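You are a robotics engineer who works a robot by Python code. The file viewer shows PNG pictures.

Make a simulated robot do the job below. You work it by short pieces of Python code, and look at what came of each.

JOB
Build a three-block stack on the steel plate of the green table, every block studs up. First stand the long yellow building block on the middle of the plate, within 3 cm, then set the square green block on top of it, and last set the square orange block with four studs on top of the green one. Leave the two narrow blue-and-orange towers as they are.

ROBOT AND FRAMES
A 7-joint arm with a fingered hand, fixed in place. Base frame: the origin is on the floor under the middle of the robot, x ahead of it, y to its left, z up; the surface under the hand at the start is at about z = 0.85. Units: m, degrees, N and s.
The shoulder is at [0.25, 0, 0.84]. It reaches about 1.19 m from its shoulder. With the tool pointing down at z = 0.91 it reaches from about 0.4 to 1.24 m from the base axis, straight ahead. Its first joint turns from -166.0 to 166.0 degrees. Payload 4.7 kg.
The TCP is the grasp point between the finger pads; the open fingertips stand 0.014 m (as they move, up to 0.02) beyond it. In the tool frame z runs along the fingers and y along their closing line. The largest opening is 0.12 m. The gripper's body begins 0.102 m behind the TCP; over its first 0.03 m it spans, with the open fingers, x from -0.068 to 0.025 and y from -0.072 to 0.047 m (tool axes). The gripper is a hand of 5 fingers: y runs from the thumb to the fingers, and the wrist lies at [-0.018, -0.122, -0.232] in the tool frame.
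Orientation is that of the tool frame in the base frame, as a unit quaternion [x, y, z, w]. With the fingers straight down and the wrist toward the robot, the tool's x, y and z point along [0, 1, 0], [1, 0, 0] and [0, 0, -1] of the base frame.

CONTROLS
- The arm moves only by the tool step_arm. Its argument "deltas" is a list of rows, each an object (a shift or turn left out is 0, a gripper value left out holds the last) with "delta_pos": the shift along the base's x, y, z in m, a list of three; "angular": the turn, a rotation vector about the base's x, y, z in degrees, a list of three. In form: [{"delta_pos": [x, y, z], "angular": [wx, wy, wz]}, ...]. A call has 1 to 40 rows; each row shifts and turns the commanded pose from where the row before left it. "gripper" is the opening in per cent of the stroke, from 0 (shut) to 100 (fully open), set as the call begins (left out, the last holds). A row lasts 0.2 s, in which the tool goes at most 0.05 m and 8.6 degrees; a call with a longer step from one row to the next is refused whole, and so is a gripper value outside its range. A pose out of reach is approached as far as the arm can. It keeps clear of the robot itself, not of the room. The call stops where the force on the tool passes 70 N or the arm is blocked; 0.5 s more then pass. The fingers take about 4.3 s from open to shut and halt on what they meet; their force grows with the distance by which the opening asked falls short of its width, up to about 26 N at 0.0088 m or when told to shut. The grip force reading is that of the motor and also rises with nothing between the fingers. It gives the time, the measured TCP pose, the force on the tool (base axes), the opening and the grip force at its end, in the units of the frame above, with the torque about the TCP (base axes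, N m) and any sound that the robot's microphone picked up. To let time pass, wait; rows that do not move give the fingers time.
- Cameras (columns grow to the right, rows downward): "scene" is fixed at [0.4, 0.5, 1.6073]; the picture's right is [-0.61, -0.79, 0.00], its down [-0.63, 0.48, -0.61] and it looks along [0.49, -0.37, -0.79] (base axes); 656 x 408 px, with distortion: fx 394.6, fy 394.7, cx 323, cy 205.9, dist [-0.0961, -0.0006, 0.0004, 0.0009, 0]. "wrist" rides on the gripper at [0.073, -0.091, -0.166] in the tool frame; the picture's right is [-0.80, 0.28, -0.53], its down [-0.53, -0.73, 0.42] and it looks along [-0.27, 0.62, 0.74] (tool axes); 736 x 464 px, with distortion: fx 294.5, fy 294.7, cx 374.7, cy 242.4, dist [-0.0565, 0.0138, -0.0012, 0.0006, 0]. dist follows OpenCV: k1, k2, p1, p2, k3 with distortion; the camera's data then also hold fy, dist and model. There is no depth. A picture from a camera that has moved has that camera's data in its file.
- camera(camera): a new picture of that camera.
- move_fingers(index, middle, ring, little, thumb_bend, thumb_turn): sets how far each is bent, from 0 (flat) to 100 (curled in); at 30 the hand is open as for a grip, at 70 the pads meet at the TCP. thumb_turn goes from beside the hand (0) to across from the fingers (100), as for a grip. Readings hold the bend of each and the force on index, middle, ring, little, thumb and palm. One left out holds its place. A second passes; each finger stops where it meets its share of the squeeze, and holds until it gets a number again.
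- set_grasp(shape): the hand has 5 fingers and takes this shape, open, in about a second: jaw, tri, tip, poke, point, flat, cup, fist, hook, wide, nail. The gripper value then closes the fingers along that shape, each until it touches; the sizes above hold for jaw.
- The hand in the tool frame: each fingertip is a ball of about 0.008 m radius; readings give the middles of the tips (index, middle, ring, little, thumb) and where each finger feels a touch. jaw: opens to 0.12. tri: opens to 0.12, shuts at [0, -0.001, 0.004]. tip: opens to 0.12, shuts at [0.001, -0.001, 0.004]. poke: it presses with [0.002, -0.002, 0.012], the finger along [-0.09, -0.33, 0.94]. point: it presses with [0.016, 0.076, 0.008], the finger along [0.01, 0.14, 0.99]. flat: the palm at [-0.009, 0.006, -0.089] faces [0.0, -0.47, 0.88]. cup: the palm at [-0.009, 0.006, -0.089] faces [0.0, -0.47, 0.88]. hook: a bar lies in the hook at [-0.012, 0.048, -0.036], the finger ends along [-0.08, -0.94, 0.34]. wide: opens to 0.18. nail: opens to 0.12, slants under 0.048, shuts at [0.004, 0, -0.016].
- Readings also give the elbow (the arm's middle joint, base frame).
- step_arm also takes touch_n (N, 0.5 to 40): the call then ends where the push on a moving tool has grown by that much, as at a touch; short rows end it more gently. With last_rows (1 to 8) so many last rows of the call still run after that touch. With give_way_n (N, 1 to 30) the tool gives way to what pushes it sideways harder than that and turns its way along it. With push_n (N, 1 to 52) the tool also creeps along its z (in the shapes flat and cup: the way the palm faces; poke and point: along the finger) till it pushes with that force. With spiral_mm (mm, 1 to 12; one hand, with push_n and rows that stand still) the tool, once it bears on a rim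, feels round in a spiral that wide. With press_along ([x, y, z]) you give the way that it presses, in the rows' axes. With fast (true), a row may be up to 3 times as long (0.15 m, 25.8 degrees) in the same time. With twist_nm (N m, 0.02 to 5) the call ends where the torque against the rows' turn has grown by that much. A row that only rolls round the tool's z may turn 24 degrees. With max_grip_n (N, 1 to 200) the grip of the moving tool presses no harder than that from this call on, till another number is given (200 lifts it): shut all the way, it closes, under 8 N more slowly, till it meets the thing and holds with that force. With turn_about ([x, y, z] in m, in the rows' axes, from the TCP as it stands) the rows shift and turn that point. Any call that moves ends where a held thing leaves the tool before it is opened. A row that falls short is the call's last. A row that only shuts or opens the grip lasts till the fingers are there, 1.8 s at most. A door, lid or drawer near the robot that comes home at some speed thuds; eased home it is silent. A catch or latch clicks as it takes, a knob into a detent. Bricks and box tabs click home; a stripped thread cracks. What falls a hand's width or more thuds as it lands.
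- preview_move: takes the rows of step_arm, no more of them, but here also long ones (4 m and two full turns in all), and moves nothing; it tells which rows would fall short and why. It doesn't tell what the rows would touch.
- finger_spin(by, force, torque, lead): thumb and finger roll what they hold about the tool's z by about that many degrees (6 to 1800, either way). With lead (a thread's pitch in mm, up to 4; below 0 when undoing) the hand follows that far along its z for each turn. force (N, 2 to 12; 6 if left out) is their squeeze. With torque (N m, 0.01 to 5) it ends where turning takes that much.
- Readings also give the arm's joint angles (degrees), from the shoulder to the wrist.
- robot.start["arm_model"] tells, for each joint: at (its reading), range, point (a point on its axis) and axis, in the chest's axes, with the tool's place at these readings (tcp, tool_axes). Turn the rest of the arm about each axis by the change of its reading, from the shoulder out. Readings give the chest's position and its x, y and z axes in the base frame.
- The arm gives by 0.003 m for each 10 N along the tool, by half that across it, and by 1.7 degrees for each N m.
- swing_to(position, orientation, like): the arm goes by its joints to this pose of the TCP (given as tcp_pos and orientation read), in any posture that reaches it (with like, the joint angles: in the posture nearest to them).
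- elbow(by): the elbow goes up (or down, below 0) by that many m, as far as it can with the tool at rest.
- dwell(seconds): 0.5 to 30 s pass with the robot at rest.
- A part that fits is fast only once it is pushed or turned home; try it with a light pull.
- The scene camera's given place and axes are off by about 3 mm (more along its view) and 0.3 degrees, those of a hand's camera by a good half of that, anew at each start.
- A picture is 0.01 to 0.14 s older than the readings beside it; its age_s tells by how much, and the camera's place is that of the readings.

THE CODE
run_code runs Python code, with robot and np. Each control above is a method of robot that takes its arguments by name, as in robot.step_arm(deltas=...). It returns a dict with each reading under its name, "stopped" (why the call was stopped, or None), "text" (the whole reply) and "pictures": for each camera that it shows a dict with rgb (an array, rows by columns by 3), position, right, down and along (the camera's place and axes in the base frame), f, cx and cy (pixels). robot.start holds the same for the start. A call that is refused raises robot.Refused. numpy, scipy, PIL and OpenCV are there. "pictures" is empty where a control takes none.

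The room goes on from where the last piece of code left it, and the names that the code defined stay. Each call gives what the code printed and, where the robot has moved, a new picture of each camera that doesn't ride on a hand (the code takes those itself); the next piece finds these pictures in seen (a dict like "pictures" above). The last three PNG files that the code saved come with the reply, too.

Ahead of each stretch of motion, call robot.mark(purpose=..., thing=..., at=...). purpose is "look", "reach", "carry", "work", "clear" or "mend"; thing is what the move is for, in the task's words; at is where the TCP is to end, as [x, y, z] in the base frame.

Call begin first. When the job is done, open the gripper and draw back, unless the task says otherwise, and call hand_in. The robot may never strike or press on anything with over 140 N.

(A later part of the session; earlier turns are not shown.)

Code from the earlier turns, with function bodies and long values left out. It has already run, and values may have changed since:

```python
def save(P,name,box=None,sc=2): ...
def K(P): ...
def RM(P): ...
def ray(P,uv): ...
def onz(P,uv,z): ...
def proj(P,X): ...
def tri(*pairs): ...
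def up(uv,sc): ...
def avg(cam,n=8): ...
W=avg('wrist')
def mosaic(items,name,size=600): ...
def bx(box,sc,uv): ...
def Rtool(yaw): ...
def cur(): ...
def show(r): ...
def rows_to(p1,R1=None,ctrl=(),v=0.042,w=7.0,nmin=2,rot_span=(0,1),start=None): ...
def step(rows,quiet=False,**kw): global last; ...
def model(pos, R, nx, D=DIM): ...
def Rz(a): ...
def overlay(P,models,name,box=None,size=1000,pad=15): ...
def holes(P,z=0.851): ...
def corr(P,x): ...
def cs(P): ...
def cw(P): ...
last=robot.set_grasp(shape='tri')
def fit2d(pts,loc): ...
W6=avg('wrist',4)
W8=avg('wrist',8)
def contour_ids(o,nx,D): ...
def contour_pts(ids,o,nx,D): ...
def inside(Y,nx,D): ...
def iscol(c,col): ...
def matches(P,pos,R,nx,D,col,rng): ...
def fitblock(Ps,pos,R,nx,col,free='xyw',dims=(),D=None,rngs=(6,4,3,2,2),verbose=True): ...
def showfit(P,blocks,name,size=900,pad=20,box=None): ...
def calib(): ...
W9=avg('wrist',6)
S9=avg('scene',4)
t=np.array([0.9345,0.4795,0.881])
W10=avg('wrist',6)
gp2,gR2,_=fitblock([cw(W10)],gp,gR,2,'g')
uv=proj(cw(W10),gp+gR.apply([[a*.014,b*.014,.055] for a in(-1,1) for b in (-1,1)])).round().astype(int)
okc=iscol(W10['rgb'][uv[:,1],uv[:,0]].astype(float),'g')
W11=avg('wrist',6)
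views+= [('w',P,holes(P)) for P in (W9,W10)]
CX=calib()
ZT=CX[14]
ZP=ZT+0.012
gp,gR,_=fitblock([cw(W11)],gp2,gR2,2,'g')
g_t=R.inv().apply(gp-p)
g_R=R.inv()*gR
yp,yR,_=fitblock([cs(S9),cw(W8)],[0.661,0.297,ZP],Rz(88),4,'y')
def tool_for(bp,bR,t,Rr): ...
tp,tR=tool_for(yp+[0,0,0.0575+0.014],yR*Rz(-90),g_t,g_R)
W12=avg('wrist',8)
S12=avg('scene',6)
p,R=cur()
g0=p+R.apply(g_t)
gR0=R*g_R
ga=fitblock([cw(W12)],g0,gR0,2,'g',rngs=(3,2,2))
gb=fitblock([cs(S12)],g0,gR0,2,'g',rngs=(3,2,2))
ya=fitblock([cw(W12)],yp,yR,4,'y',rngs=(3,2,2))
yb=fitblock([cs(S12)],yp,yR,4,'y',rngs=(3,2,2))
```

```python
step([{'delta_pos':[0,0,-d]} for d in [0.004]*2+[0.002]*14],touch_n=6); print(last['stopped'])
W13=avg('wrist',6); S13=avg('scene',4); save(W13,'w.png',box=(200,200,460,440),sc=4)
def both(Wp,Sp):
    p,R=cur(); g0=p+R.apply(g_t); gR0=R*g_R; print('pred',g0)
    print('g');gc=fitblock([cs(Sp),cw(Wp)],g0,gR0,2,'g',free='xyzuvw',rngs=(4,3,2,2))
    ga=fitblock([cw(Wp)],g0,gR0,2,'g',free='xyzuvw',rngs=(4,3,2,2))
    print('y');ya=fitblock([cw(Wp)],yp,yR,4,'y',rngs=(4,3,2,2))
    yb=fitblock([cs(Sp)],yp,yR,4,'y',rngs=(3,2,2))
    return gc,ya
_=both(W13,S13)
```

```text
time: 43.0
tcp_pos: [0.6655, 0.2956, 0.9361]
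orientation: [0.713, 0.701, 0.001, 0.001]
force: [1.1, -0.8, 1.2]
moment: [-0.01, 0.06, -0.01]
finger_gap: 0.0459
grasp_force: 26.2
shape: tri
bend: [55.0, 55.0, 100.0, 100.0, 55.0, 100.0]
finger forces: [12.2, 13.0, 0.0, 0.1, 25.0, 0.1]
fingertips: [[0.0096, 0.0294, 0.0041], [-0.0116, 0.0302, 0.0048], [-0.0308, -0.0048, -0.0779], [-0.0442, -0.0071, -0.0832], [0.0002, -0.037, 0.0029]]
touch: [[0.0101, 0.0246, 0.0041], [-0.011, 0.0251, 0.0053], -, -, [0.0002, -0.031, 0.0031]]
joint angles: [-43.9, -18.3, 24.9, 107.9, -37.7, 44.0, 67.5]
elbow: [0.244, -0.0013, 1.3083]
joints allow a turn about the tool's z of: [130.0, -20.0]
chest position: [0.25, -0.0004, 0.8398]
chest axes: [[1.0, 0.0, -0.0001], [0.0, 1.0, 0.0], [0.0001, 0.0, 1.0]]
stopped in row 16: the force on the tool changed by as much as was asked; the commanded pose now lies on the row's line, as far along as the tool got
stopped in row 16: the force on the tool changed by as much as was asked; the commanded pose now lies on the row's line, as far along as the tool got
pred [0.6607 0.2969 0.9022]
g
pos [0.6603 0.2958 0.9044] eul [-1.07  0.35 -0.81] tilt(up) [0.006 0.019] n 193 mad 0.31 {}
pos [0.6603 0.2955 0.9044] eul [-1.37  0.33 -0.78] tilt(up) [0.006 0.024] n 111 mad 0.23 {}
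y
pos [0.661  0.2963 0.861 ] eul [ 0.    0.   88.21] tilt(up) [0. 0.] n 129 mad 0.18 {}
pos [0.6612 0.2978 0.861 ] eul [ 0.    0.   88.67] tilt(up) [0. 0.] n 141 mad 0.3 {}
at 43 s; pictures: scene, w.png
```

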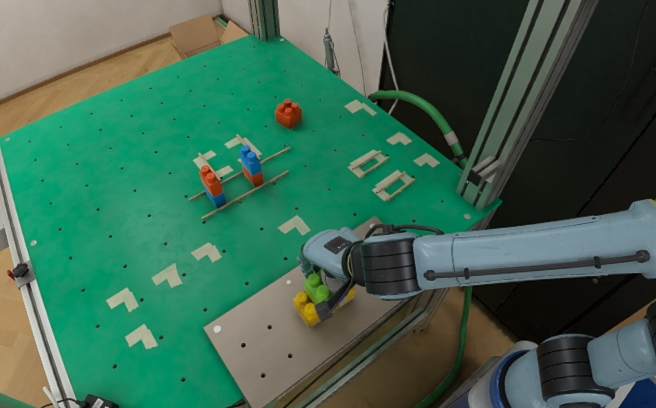

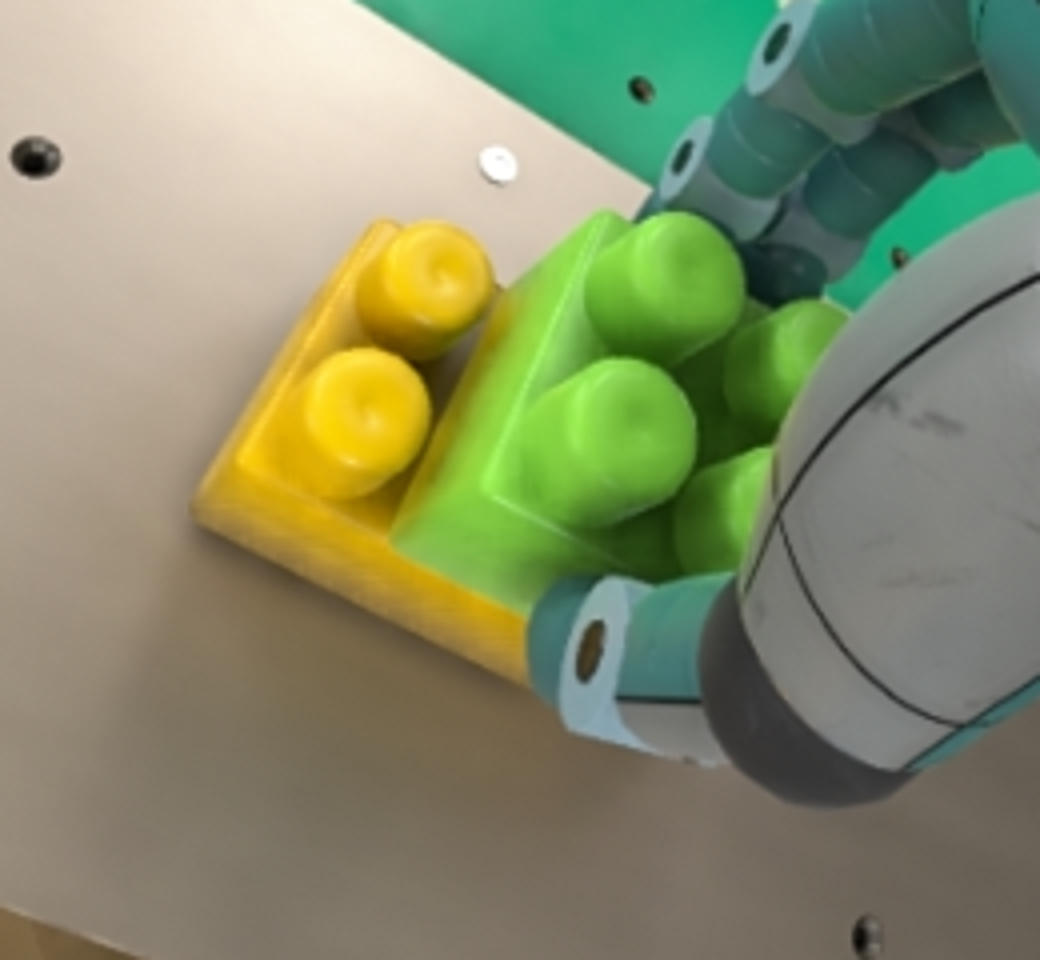

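```python
robot.mark(purpose='work',thing='square green block',at=[0.6655,0.2956,0.934])
step([{}]*4,push_n=20); print(last['stopped']); print([k for k in last.keys()])
W14=avg('wrist',6); S14=avg('scene',4); save(W14,'w.png',box=(200,200,460,440),sc=4)
_=both(W14,S14)
```

```text
time: 43.9
tcp_pos: [0.6652, 0.2965, 0.9352]
orientation: [0.712, 0.702, 0.003, 0.0]
force: [-1.4, -1.4, 18.7]
mean force: [-0.45, -0.82, 11.13]
moment: [0.0, 0.2, -0.05]
finger_gap: 0.0458
grasp_force: 26.1
shape: tri
bend: [56.0, 56.0, 100.0, 100.0, 55.0, 100.0]
finger forces: [12.4, 13.5, 0.0, 0.1, 27.1, 0.1]
fingertips: [[0.0096, 0.0294, 0.0041], [-0.0116, 0.0302, 0.0048], [-0.0308, -0.0048, -0.0779], [-0.0442, -0.0071, -0.0832], [-0.0007, -0.0369, 0.0029]]
touch: [[0.0099, 0.0239, 0.0045], [-0.0107, 0.0248, 0.0047], -, -, [-0.0003, -0.0311, 0.0025]]
joint angles: [-43.8, -18.4, 25.1, 108.0, -37.9, 43.5, 67.9]
elbow: [0.244, -0.0013, 1.3083]
joints allow a turn about the tool's z of: [130.0, -20.0]
chest position: [0.2496, -0.0006, 0.8399]
chest axes: [[1.0, 0.0, 0.0004], [0.0, 1.0, 0.0002], [-0.0004, -0.0002, 1.0]]
None
['stopped', 'text', 'time', 'tcp_pos', 'orientation', 'force', 'mean force', 'moment', 'finger_gap', 'grasp_force', 'shape', 'bend', 'finger forces', 'fingertips', 'touch', 'joint angles', 'elbow', "joints allow a turn about the tool's z of", 'chest position', 'chest axes', 'pictures']
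pred [0.6604 0.2979 0.9013]
g
pos [0.6605 0.2962 0.9021] eul [-0.85  0.66 -0.78] tilt(up) [0.012 0.015] n 192 mad 0.31 {}
pos [0.6604 0.2962 0.9025] eul [-1.08  0.43 -0.78] tilt(up) [0.008 0.019] n 109 mad 0.22 {}
y
pos [0.6605 0.2969 0.861 ] eul [ 0.    0.   88.48] tilt(up) [0. 0.] n 129 mad 0.12 {}
pos [0.6613 0.2979 0.861 ] eul [ 0.    0.   88.67] tilt(up) [0. 0.] n 138 mad 0.27 {}
at 44 s; pictures: scene, w.png
```

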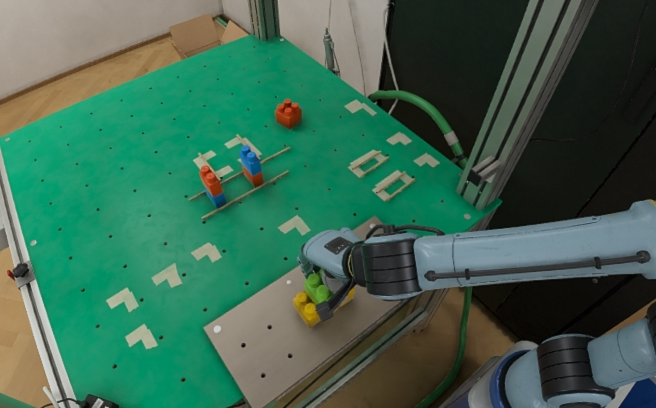

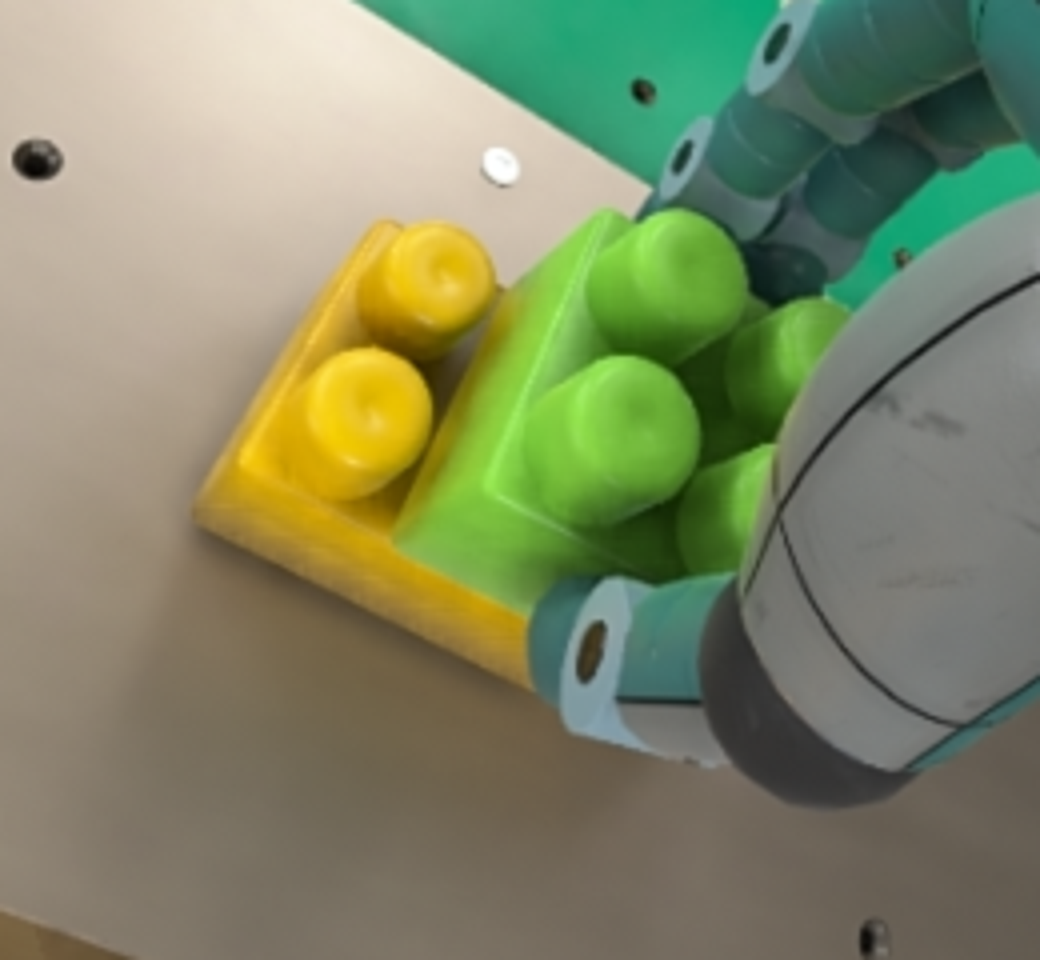

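```python
step([{}]*5,push_n=34); print(last['stopped'])
W15=avg('wrist',8); S15=avg('scene',4); save(W15,'w.png',box=(240,270,350,380),sc=9)
_=both(W15,S15)
# height of the ready-made towers for comparison
save(W6,'t.png',box=(375,20,515,160),sc=7)
```

```text
time: 45.2
tcp_pos: [0.6667, 0.2967, 0.9327]
orientation: [0.713, 0.701, 0.007, 0.0]
force: [-1.4, -1.6, 28.6]
mean force: [-0.63, -2.59, 27.1]
moment: [-0.03, 0.11, -0.01]
finger_gap: 0.0466
grasp_force: 25.9
shape: tri
bend: [56.0, 56.0, 100.0, 100.0, 55.0, 100.0]
finger forces: [13.0, 15.0, 0.1, 0.1, 28.7, 0.1]
fingertips: [[0.0096, 0.0294, 0.0041], [-0.0114, 0.0297, 0.0038], [-0.0308, -0.0048, -0.0779], [-0.0442, -0.0071, -0.0832], [-0.0007, -0.0369, 0.0029]]
touch: [[0.0102, 0.024, 0.0039], [-0.0113, 0.0242, 0.004], -, -, [-0.001, -0.0303, 0.0032]]
joint angles: [-43.8, -18.6, 25.5, 108.2, -38.7, 42.8, 68.9]
elbow: [0.2471, -0.0045, 1.3087]
joints allow a turn about the tool's z of: [130.0, -20.0]
chest position: [0.2495, -0.0007, 0.84]
chest axes: [[1.0, -0.0001, 0.0006], [0.0001, 1.0, 0.0004], [-0.0006, -0.0004, 1.0]]
None
pred [0.6621 0.2983 0.8987]
g
pos [0.6616 0.2974 0.9044] eul [-0.73  0.34 -1.23] tilt(up) [0.006 0.013] n 197 mad 0.33 {}
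pos [0.6618 0.2972 0.9041] eul [-0.77  0.53 -0.97] tilt(up) [0.01  0.013] n 106 mad 0.21 {}
y
pos [0.6626 0.2977 0.861 ] eul [ 0.    0.   88.27] tilt(up) [0. 0.] n 129 mad 0.17 {}
pos [0.6613 0.2979 0.861 ] eul [ 0.    0.   88.67] tilt(up) [0. 0.] n 132 mad 0.27 {}
at 45 s; pictures: scene, w.png, t.png
```

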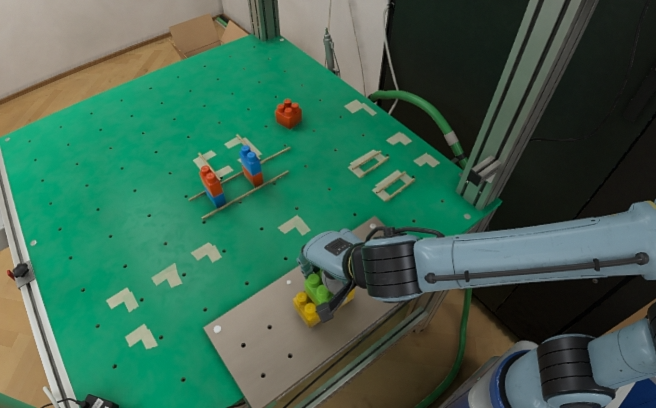

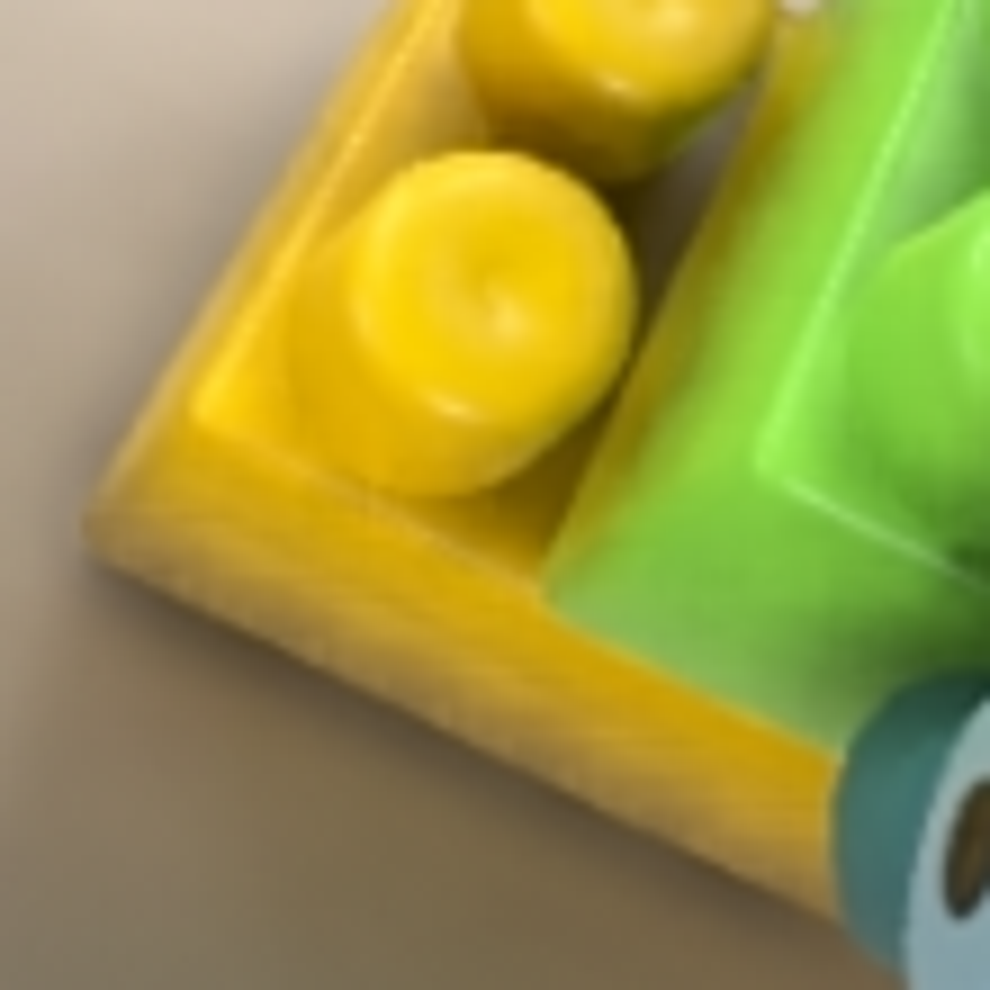

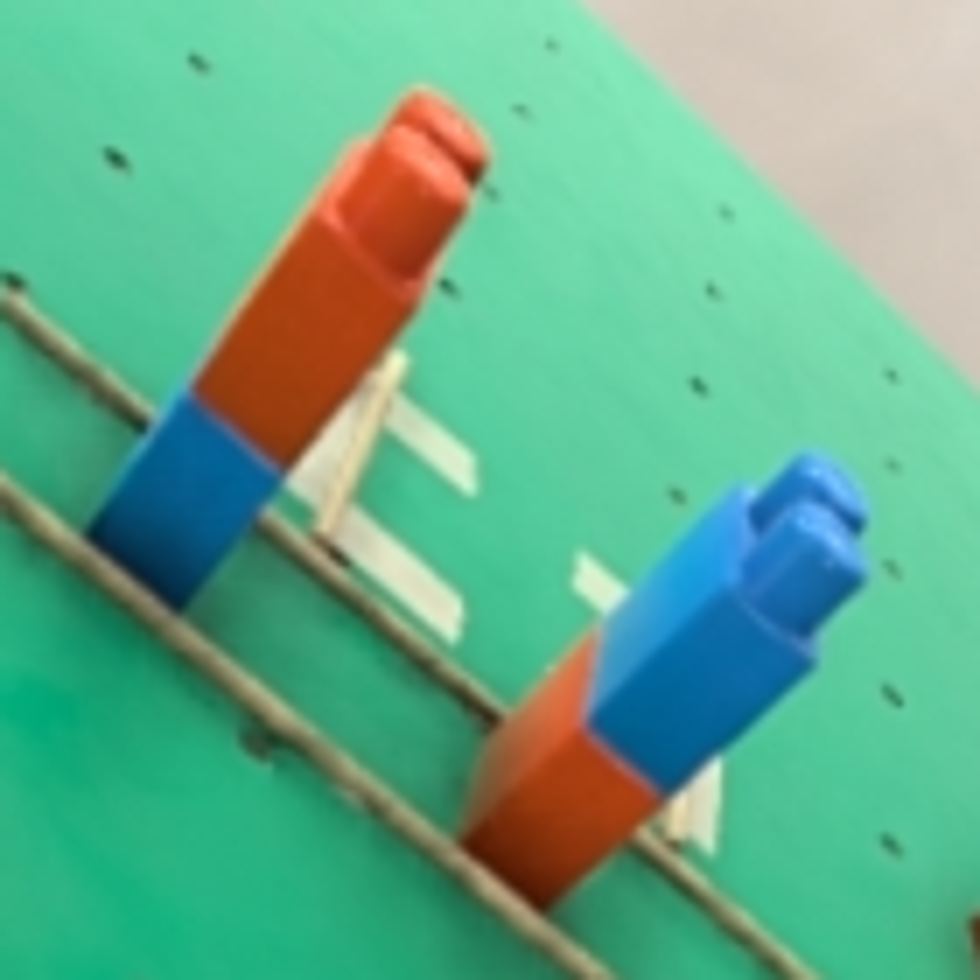

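```python
robot.mark(purpose='clear',thing='square green block',at=[0.666,0.297,1.005])
step([{'delta_pos':[0,0,0.004]},{'delta_pos':[0,0,0.003]}],quiet=True); print(last['tcp_pos'],last['force'])
assert last['force'][2]<14
step([{}],gripper=72,quiet=True); print(last['tcp_pos'],last['force'],last['finger_gap'],last['finger forces'])
assert max(last['finger forces'])<1
step(rows_to([0.666,0.297,1.005],v=0.03))
W16=avg('wrist',8); S16=avg('scene',4); save(W16,'w.png',sc=2)
gs_=fitblock([cw(W16),cs(S16)],[0.661,0.297,0.902],Rz(-1.3),2,'g',free='xyzuvw')
fitblock([cw(W16),cs(S16)],yp,yR,4,'y',free='xyzw',rngs=(3,2,2))
op,oR,_=fitblock([cw(W),cw(W6),cs(S16)],[1.172,0.031,ZT],Rz(15),2,'o')
showfit(cs(S16),[(op,oR,2)],'a.png',size=600)
```

```text
[0.6667, 0.2967, 0.9328] [-0.9, -2.1, 18.3]
Traceback (most recent call last):
  File "code25", line 4, in <module>
    assert last['force'][2]<14
           ^^^^^^^^^^^^^^^^^^^
AssertionError
at 46 s; pictures: scene
```

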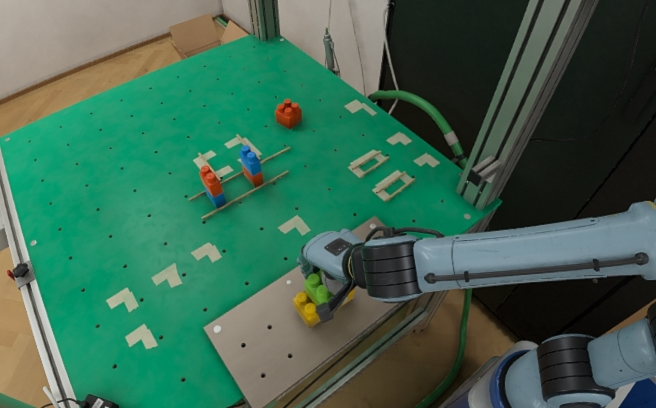

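```python
step([{'delta_pos':[0,0,0.004]},{'delta_pos':[0,0,0.003]}],quiet=True); print(last['tcp_pos'],last['force'])
assert last['force'][2]<12
step([{}],gripper=72,quiet=True); print(last['tcp_pos'],last['force'],last['finger_gap'],last['finger forces'])
assert max(last['finger forces'])<1
step(rows_to([0.666,0.297,1.005],v=0.03))
W16=avg('wrist',8); S16=avg('scene',4); save(W16,'w.png',sc=2)
gs_=fitblock([cw(W16),cs(S16)],[0.661,0.297,0.902],Rz(-1.3),2,'g',free='xyzuvw')
fitblock([cw(W16),cs(S16)],yp,yR,4,'y',free='xyzw',rngs=(3,2,2))
op,oR,_=fitblock([cw(W),cw(W6),cs(S16)],[1.172,0.031,ZT],Rz(15),2,'o')
showfit(cs(S16),[(op,oR,2)],'a.png',size=600)
```

```text
[0.6656, 0.2977, 0.9331] [1.7, 0.2, 7.2]
[0.6657, 0.2977, 0.933] [-0.8, 0.1, -0.7] 0.0838 [0.0, 0.0, 0.0, 0.1, 0.0, 0.0]
time: 50.3
tcp_pos: [0.6645, 0.296, 1.0005]
orientation: [0.713, 0.701, 0.001, 0.001]
force: [-0.1, -0.1, -0.5]
moment: [-0.01, -0.01, 0.01]
finger_gap: 0.0838
grasp_force: 0.0
shape: tri
bend: [41.0, 41.0, 95.0, 96.0, 43.0, 99.0]
finger forces: [0.0, 0.1, 0.1, 0.0, 0.0, 0.1]
fingertips: [[0.0102, 0.0511, 0.0046], [-0.0115, 0.0511, 0.004], [-0.03, -0.0094, -0.0663], [-0.0429, -0.0092, -0.0747], [0.0006, -0.0533, 0.0027]]
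joint angles: [-43.9, -18.1, 20.7, 103.7, -33.5, 50.7, 61.2]
elbow: [0.2353, -0.0155, 1.313]
joints allow a turn about the tool's z of: [130.0, -210.0]
chest position: [0.25, -0.0004, 0.8398]
chest axes: [[1.0, 0.0, -0.0001], [0.0, 1.0, -0.0001], [0.0001, 0.0001, 1.0]]
pos [0.6607 0.2965 0.9031] eul [ 0.1   0.68 -0.7 ] tilt(up) [ 0.012 -0.002] n 276 mad 0.24 {}
pos [0.6612 0.2966 0.8611] eul [ 0.    0.   88.97] tilt(up) [0. 0.] n 329 mad 0.22 {}
pos [1.1773 0.0325 0.849 ] eul [ 0.    0.   13.48] tilt(up) [0. 0.] n 526 mad 0.41 {}
a.png (254, 78, 321, 148) 8
at 50 s; pictures: scene, w.png, a.png
```

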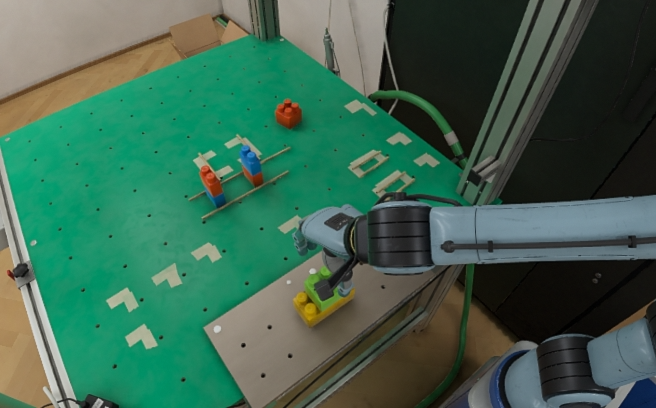

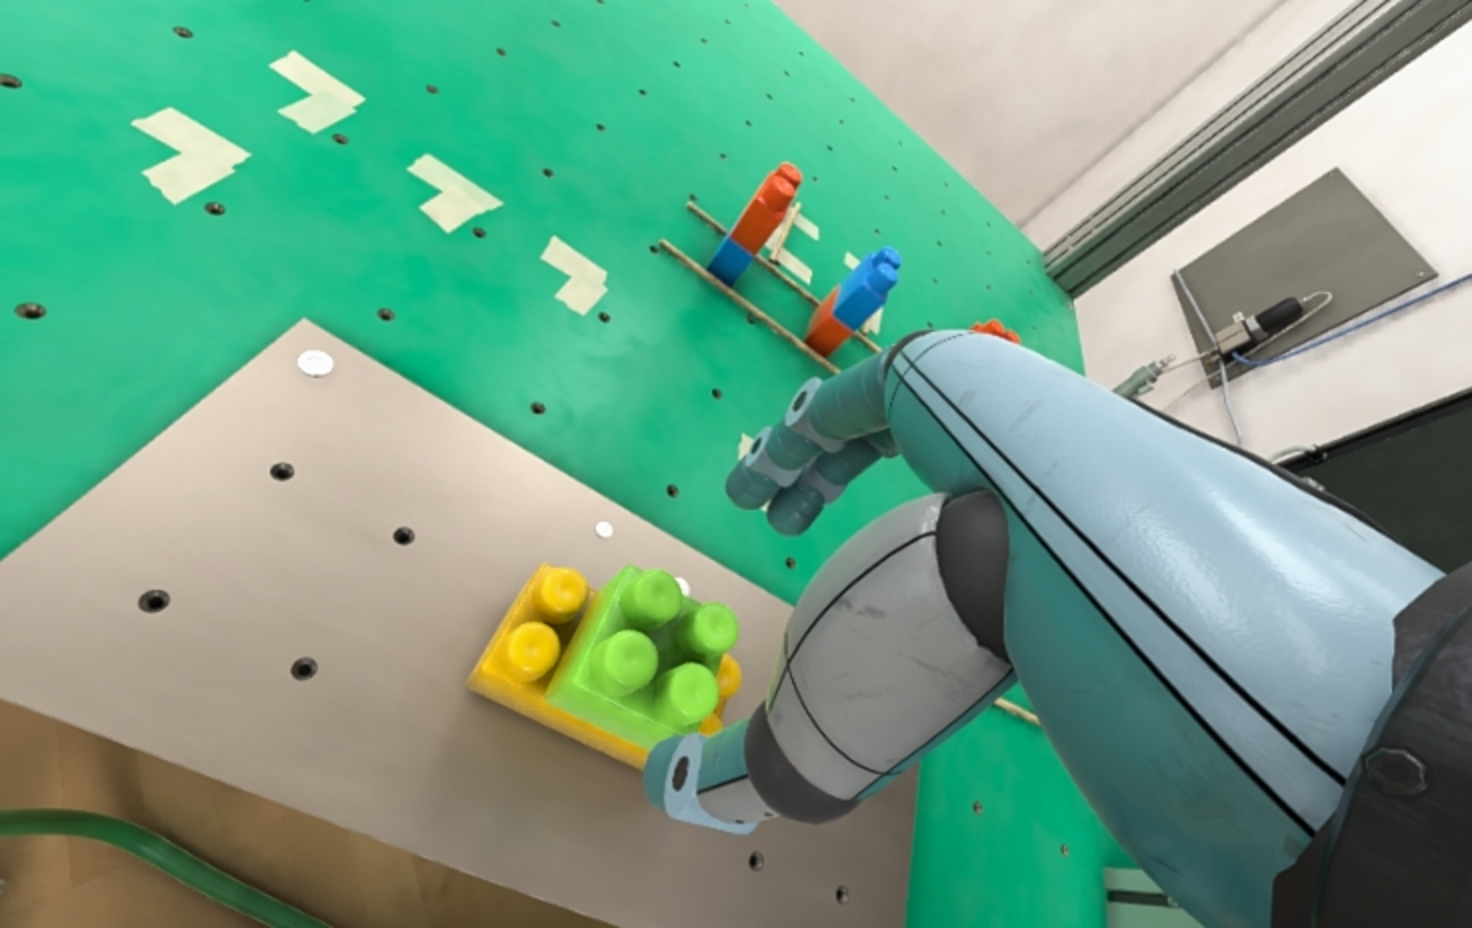

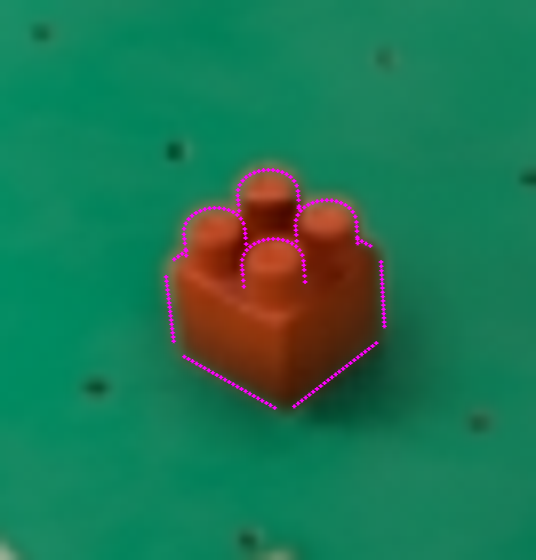

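```python
gp,gR,_=gs_
t=op+Rtool(13.5).apply([0,0.003,0])
rows=rows_to([t[0],t[1],0.930],Rtool(13.5),ctrl=[[0.74,0.24,1.05],[t[0]-0.04,t[1]+0.015,1.03]])
pv=robot.preview_move(deltas=rows+[{'delta_pos':[0,0,-0.05]}])['text']; print(pv); assert 'every row is in reach' in pv
robot.mark(purpose='reach',thing='square orange block',at=[t[0],t[1],0.882])
step(rows)
W17=avg('wrist',6); S17=avg('scene',6); save(W17,'w.png',sc=2)
op,oR,_=fitblock([cw(W17)],op,oR,2,'o'); showfit(cw(W17),[(op,oR,2)],'a.png',size=700)
```

```text
every row is in reach
fingertips at the last pose, as now bent (base frame): [[1.227, 0.054, 0.876], [1.232, 0.034, 0.876], [1.179, 0.001, 0.947], [1.182, -0.011, 0.955], [1.129, 0.02, 0.878]]
time: 54.2
tcp_pos: [1.1814, 0.0324, 0.93]
orientation: [0.62, 0.785, 0.0, -0.002]
force: [-0.5, 0.4, -0.2]
moment: [-0.01, 0.02, -0.03]
finger_gap: 0.0838
grasp_force: 0.0
shape: tri
bend: [41.0, 41.0, 95.0, 96.0, 43.0, 99.0]
finger forces: [0.1, 0.0, 0.1, 0.0, 0.0, 0.1]
fingertips: [[0.0102, 0.0511, 0.0046], [-0.0115, 0.0511, 0.004], [-0.03, -0.0094, -0.0663], [-0.0429, -0.0092, -0.0747], [0.0006, -0.0533, 0.0027]]
joint angles: [1.0, 43.8, 6.0, 42.8, 11.1, 51.9, -18.3]
elbow: [0.6332, -0.0101, 1.1434]
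joints allow a turn about the tool's z of: [70.0, -30.0]
chest position: [0.25, -0.0004, 0.8398]
chest axes: [[1.0, 0.0, -0.0002], [0.0, 1.0, 0.0], [0.0002, 0.0, 1.0]]
pos [1.1768 0.0325 0.849 ] eul [ 0.    0.   14.65] tilt(up) [0. 0.] n 125 mad 0.21 {}
a.png (261, 257, 401, 393) 5
at 54 s; pictures: scene, w.png, a.png
```

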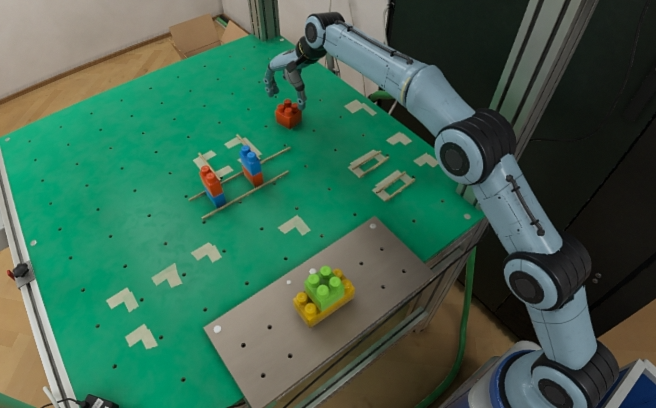

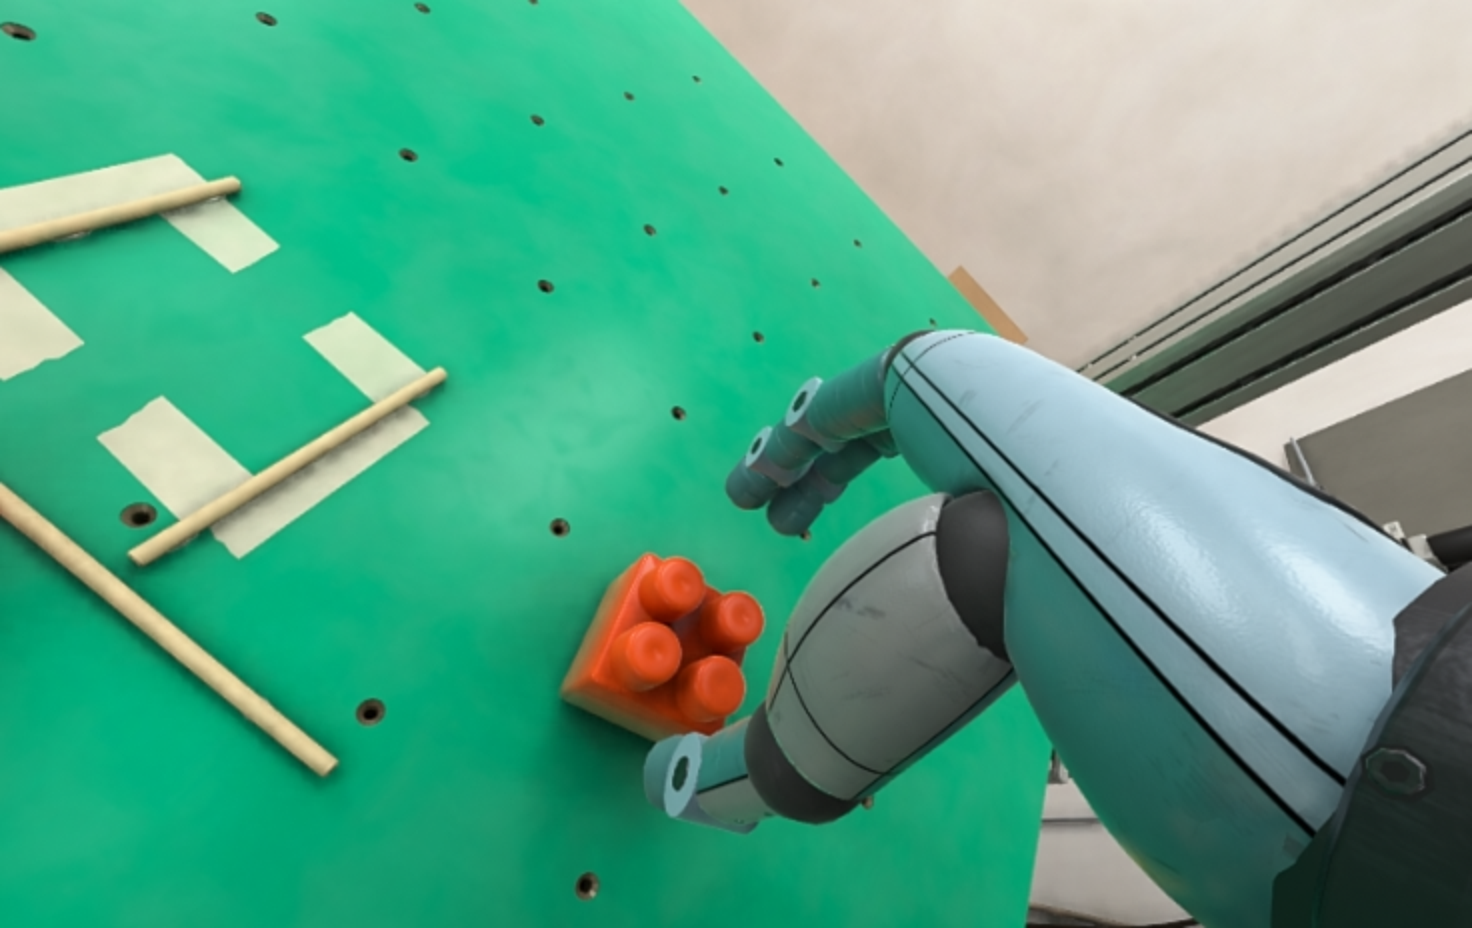

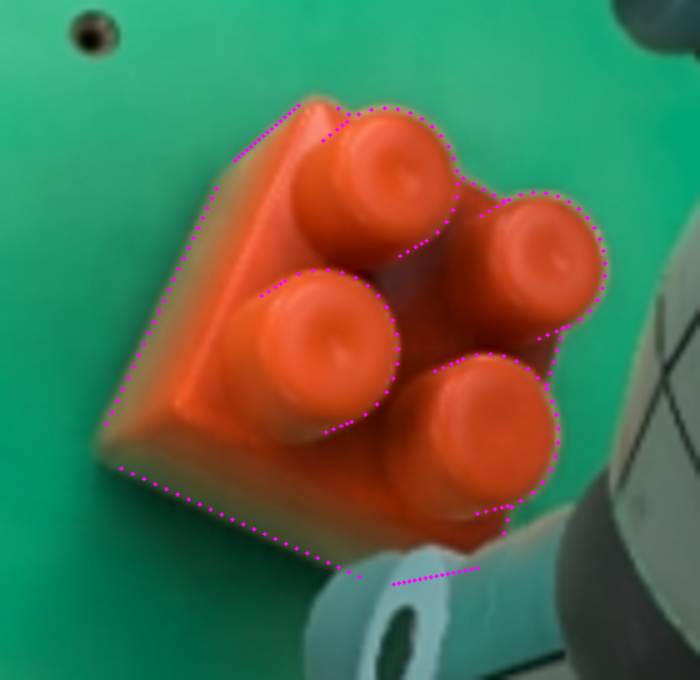

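```python
t=op+Rtool(14.6).apply([0,0.003,0]); t[2]=0.882
step(rows_to(t,Rtool(14.6),v=0.006),touch_n=6,quiet=True); print(last['tcp_pos'],last['force'],last['stopped'])
W18=avg('wrist',6)
op2,oR2,_=fitblock([cw(W18)],op,oR,2,'o')
uv=proj(cw(W18),op+oR.apply([[a*.014,b*.014,.055] for a in(-1,1) for b in (-1,1)])).round().astype(int)
okc=iscol(W18['rgb'][uv[:,1],uv[:,0]].astype(float),'o'); print(okc)
if last['stopped'] is None and np.linalg.norm(op2-op)<0.0035 and okc.sum()>=2:
    step([{}],gripper=0)
W19=avg('wrist',6); save(W19,'w.png',sc=2)
```

```text
[1.1793, 0.0343, 0.8825] [0.8, 0.1, -0.4] None
pos [1.1792 0.0311 0.849 ] eul [ 0.    0.   14.56] tilt(up) [0. 0.] n 81 mad 0.24 {}
[False  True False  True]
time: 59.6
tcp_pos: [1.1793, 0.0341, 0.8825]
orientation: [0.61, 0.792, -0.001, 0.002]
force: [0.3, 0.1, 0.0]
mean force: [-0.06, -0.09, -0.04]
moment: [0.02, -0.01, 0.0]
finger_gap: 0.0457
grasp_force: 26.2
shape: tri
bend: [55.0, 55.0, 100.0, 100.0, 55.0, 100.0]
finger forces: [12.8, 12.3, 0.0, 0.0, 25.2, 0.1]
fingertips: [[0.0096, 0.0295, 0.0053], [-0.0112, 0.0311, 0.0048], [-0.0295, -0.0082, -0.0744], [-0.0427, -0.0074, -0.0805], [0.0004, -0.0367, 0.0035]]
touch: [[0.01, 0.025, 0.0049], [-0.011, 0.0252, 0.0048], -, -, [-0.0006, -0.0314, 0.0034]]
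joint angles: [1.0, 42.0, 9.6, 47.3, 13.1, 45.8, -22.1]
elbow: [0.6289, -0.0084, 1.1376]
joints allow a turn about the tool's z of: [80.0, -40.0]
chest position: [0.25, -0.0004, 0.8398]
chest axes: [[1.0, 0.0, -0.0002], [0.0, 1.0, 0.0], [0.0002, 0.0, 1.0]]
at 60 s; pictures: scene, w.png
```

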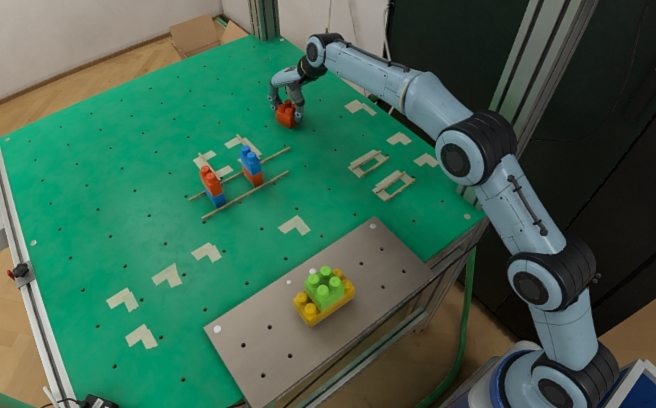

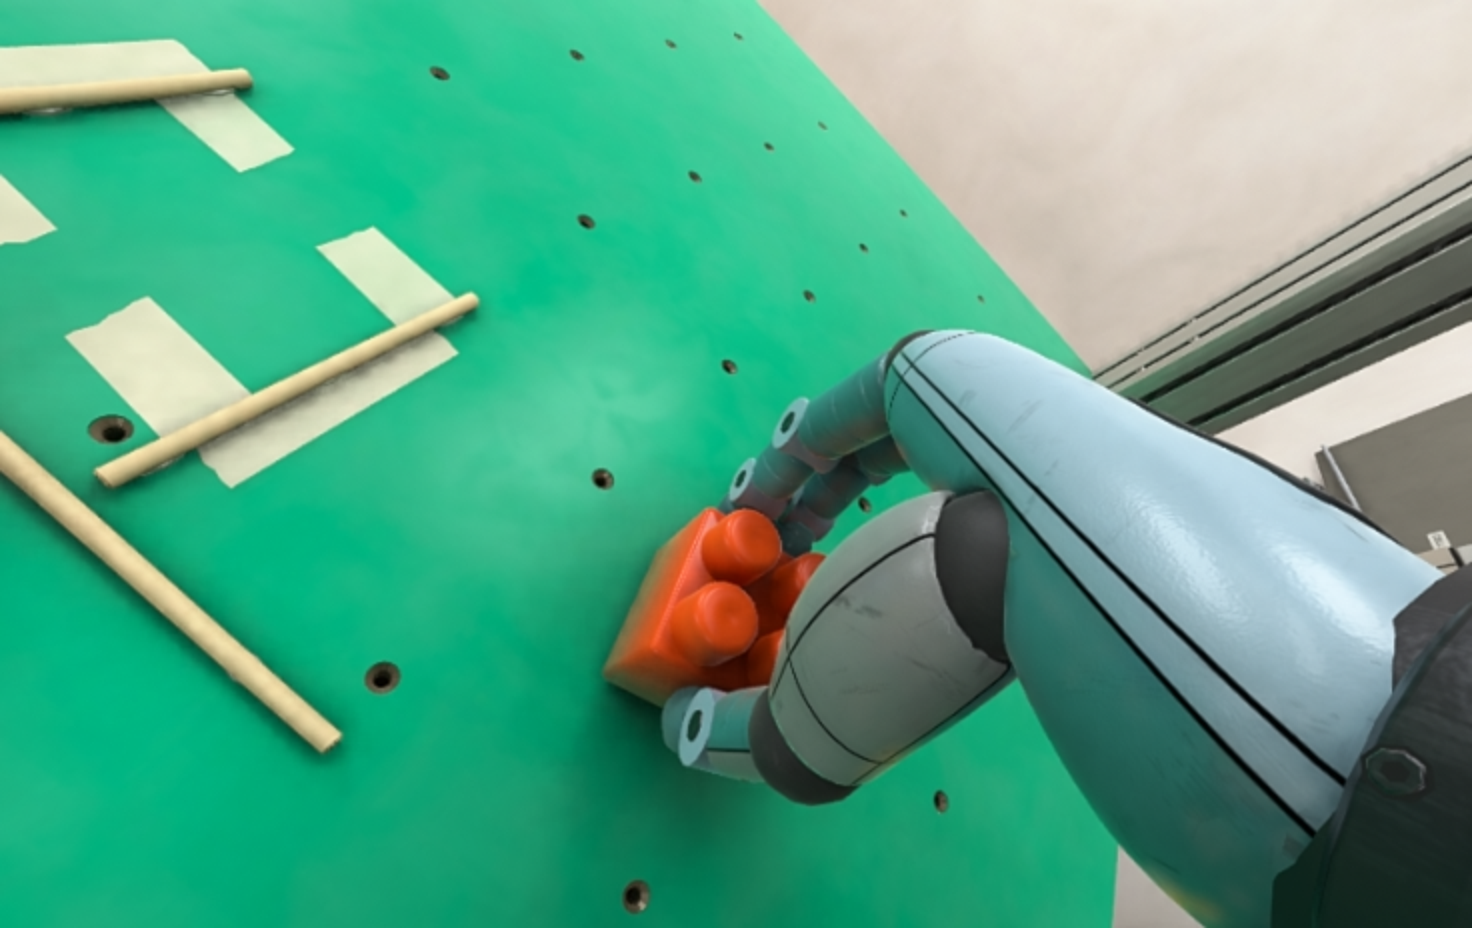

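```python
p,R=cur()
op,oR,_=fitblock([cw(W19)],op2+R.apply([0,-0.003,0])*[1,1,0],oR2,2,'o')
o_t=R.inv().apply(op-p); o_R=R.inv()*oR; print('in hand',o_t,o_R.as_matrix())
S19=avg('scene',4)
fitblock([cs(S19)],[0.661,0.297,0.9025],Rz(-1),2,'g',rngs=(3,2,2))
gp,gR,_=fitblock([cs(S19),cw(W16)],[0.661,0.297,0.9025],Rz(-1),2,'g',rngs=(3,2,2))
tp,tR=tool_for(gp+[0,0,0.0575+0.014],gR,o_t,o_R); print(tp,tR.as_quat())
assert np.linalg.norm(tp-[0.665,0.299,1.007])<0.007
rows=rows_to(tp,tR,ctrl=[[p[0],p[1],1.08],[0.9,0.12,1.07],[tp[0]+0.02,tp[1]-0.012,1.09]],rot_span=(0.15,0.9))
print((np.cumsum([r['delta_pos'] for r in rows],0)+p).round(3).tolist())
robot.mark(purpose='carry',thing='square orange block',at=[tp[0],tp[1],tp[2]-0.031])
step(rows)
W20=avg('wrist',8); S20=avg('scene',6)
p,R=cur(); o0=p+R.apply(o_t); oR0=R*o_R; print('pred',o0,oR0.as_euler('xyz',degrees=True))
print('orange wrist'); oa=fitblock([cw(W20)],o0,oR0,2,'o',rngs=(3,2,2))
print('orange scene'); ob=fitblock([cs(S20)],o0,oR0,2,'o',rngs=(3,2,2))
print('orange both'); oc=fitblock([cs(S20),cw(W20)],o0,oR0,2,'o',free='xyzuvw',rngs=(3,2,2))
print('green wrist'); ga=fitblock([cw(W20)],gp,gR,2,'g',rngs=(3,2,2))
print('green scene'); gb=fitblock([cs(S20)],gp,gR,2,'g',rngs=(3,2,2))
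print('yellow wrist'); ya=fitblock([cw(W20)],yp,yR,4,'y',rngs=(3,2,2))
showfit(cw(W20),[(ga[0],ga[1],2),(oa[0],oa[1],2),(ya[0],ya[1],4)],'a.png',size=1100)
showfit(cs(S20),[(gb[0],gb[1],2),(ob[0],ob[1],2)],'b.png',size=900)
```

```text
pos [1.178  0.0304 0.849 ] eul [ 0.    0.   14.99] tilt(up) [0. 0.] n 81 mad 0.28 {}
in hand [-0.003  -0.0023  0.0335] [[ 0.0034  1.     -0.0044]
 [ 1.     -0.0034  0.0009]
 [ 0.0008 -0.0044 -1.    ]]
pos [0.6612 0.2977 0.9025] eul [ 0.    0.   -0.73] tilt(up) [0. 0.] n 197 mad 0.25 {}
pos [0.6614 0.2964 0.9025] eul [ 0.   0.  -0.9] tilt(up) [0. 0.] n 359 mad 0.4 {}
[0.6637 0.2995 1.0075] [ 0.7138  0.7003 -0.0013  0.0018]
[[1.179, 0.034, 0.891], [1.176, 0.035, 0.915], [1.162, 0.04, 0.954], [1.137, 0.049, 0.985], [1.106, 0.061, 1.009], [1.071, 0.075, 1.027], [1.035, 0.091, 1.04], [0.998, 0.107, 1.05], [0.962, 0.125, 1.056], [0.925, 0.143, 1.061], [0.888, 0.162, 1.064], [0.852, 0.182, 1.065], [0.816, 0.202, 1.065], [0.78, 0.223, 1.063], [0.745, 0.245, 1.058], [0.712, 0.267, 1.049], [0.68, 0.288, 1.033], [0.666, 0.298, 1.015], [0.664, 0.3, 1.008]]
time: 64.0
tcp_pos: [0.6628, 0.2991, 1.0084]
orientation: [0.714, 0.7, 0.001, 0.001]
force: [-0.7, -1.2, -0.4]
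moment: [-0.02, -0.01, -0.02]
finger_gap: 0.0454
grasp_force: 26.3
shape: tri
bend: [55.0, 55.0, 100.0, 100.0, 55.0, 100.0]
finger forces: [12.5, 12.3, 0.0, 0.1, 24.9, 0.0]
fingertips: [[0.0096, 0.0295, 0.0053], [-0.0112, 0.0311, 0.0048], [-0.0302, -0.0047, -0.0779], [-0.0439, -0.0064, -0.0837], [0.0004, -0.0367, 0.0035]]
touch: [[0.0097, 0.0256, 0.0052], [-0.0104, 0.0248, 0.0045], -, -, [-0.0002, -0.031, 0.0032]]
joint angles: [-44.5, -18.6, 21.6, 102.1, -33.4, 52.0, 61.2]
elbow: [0.2336, -0.0157, 1.3115]
joints allow a turn about the tool's z of: [130.0, -210.0]
chest position: [0.25, -0.0004, 0.8398]
chest axes: [[1.0, 0.0, -0.0001], [0.0, 1.0, -0.0001], [0.0001, 0.0001, 1.0]]
pred [0.6606 0.2961 0.9749] [ 0.2528 -0.1138 -0.9416]
orange wrist
pos [0.6617 0.297  0.9749] eul [ 0.25 -0.11 -1.13] tilt(up) [-0.002 -0.004] n 108 mad 0.33 {}
orange scene
pos [0.6597 0.2972 0.9749] eul [ 0.25 -0.11 -4.75] tilt(up) [-0.002 -0.004] n 82 mad 0.35 {}
orange both
pos [0.6587 0.298  0.9783] eul [-0.34  0.7  -1.53] tilt(up) [0.012 0.006] n 197 mad 0.28 {}
green wrist
pos [0.6612 0.298  0.9025] eul [ 0.    0.   -1.05] tilt(up) [0. 0.] n 71 mad 0.28 {}
green scene
pos [0.6607 0.2978 0.9025] eul [ 0.    0.   -1.18] tilt(up) [0. 0.] n 77 mad 0.18 {}
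yellow wrist
pos [0.6614 0.2982 0.861 ] eul [ 0.    0.   88.91] tilt(up) [0. 0.] n 164 mad 0.23 {}
a.png (216, 234, 442, 409) 4
b.png (282, 225, 366, 330) 8
at 64 s; pictures: scene, a.png, b.png
```

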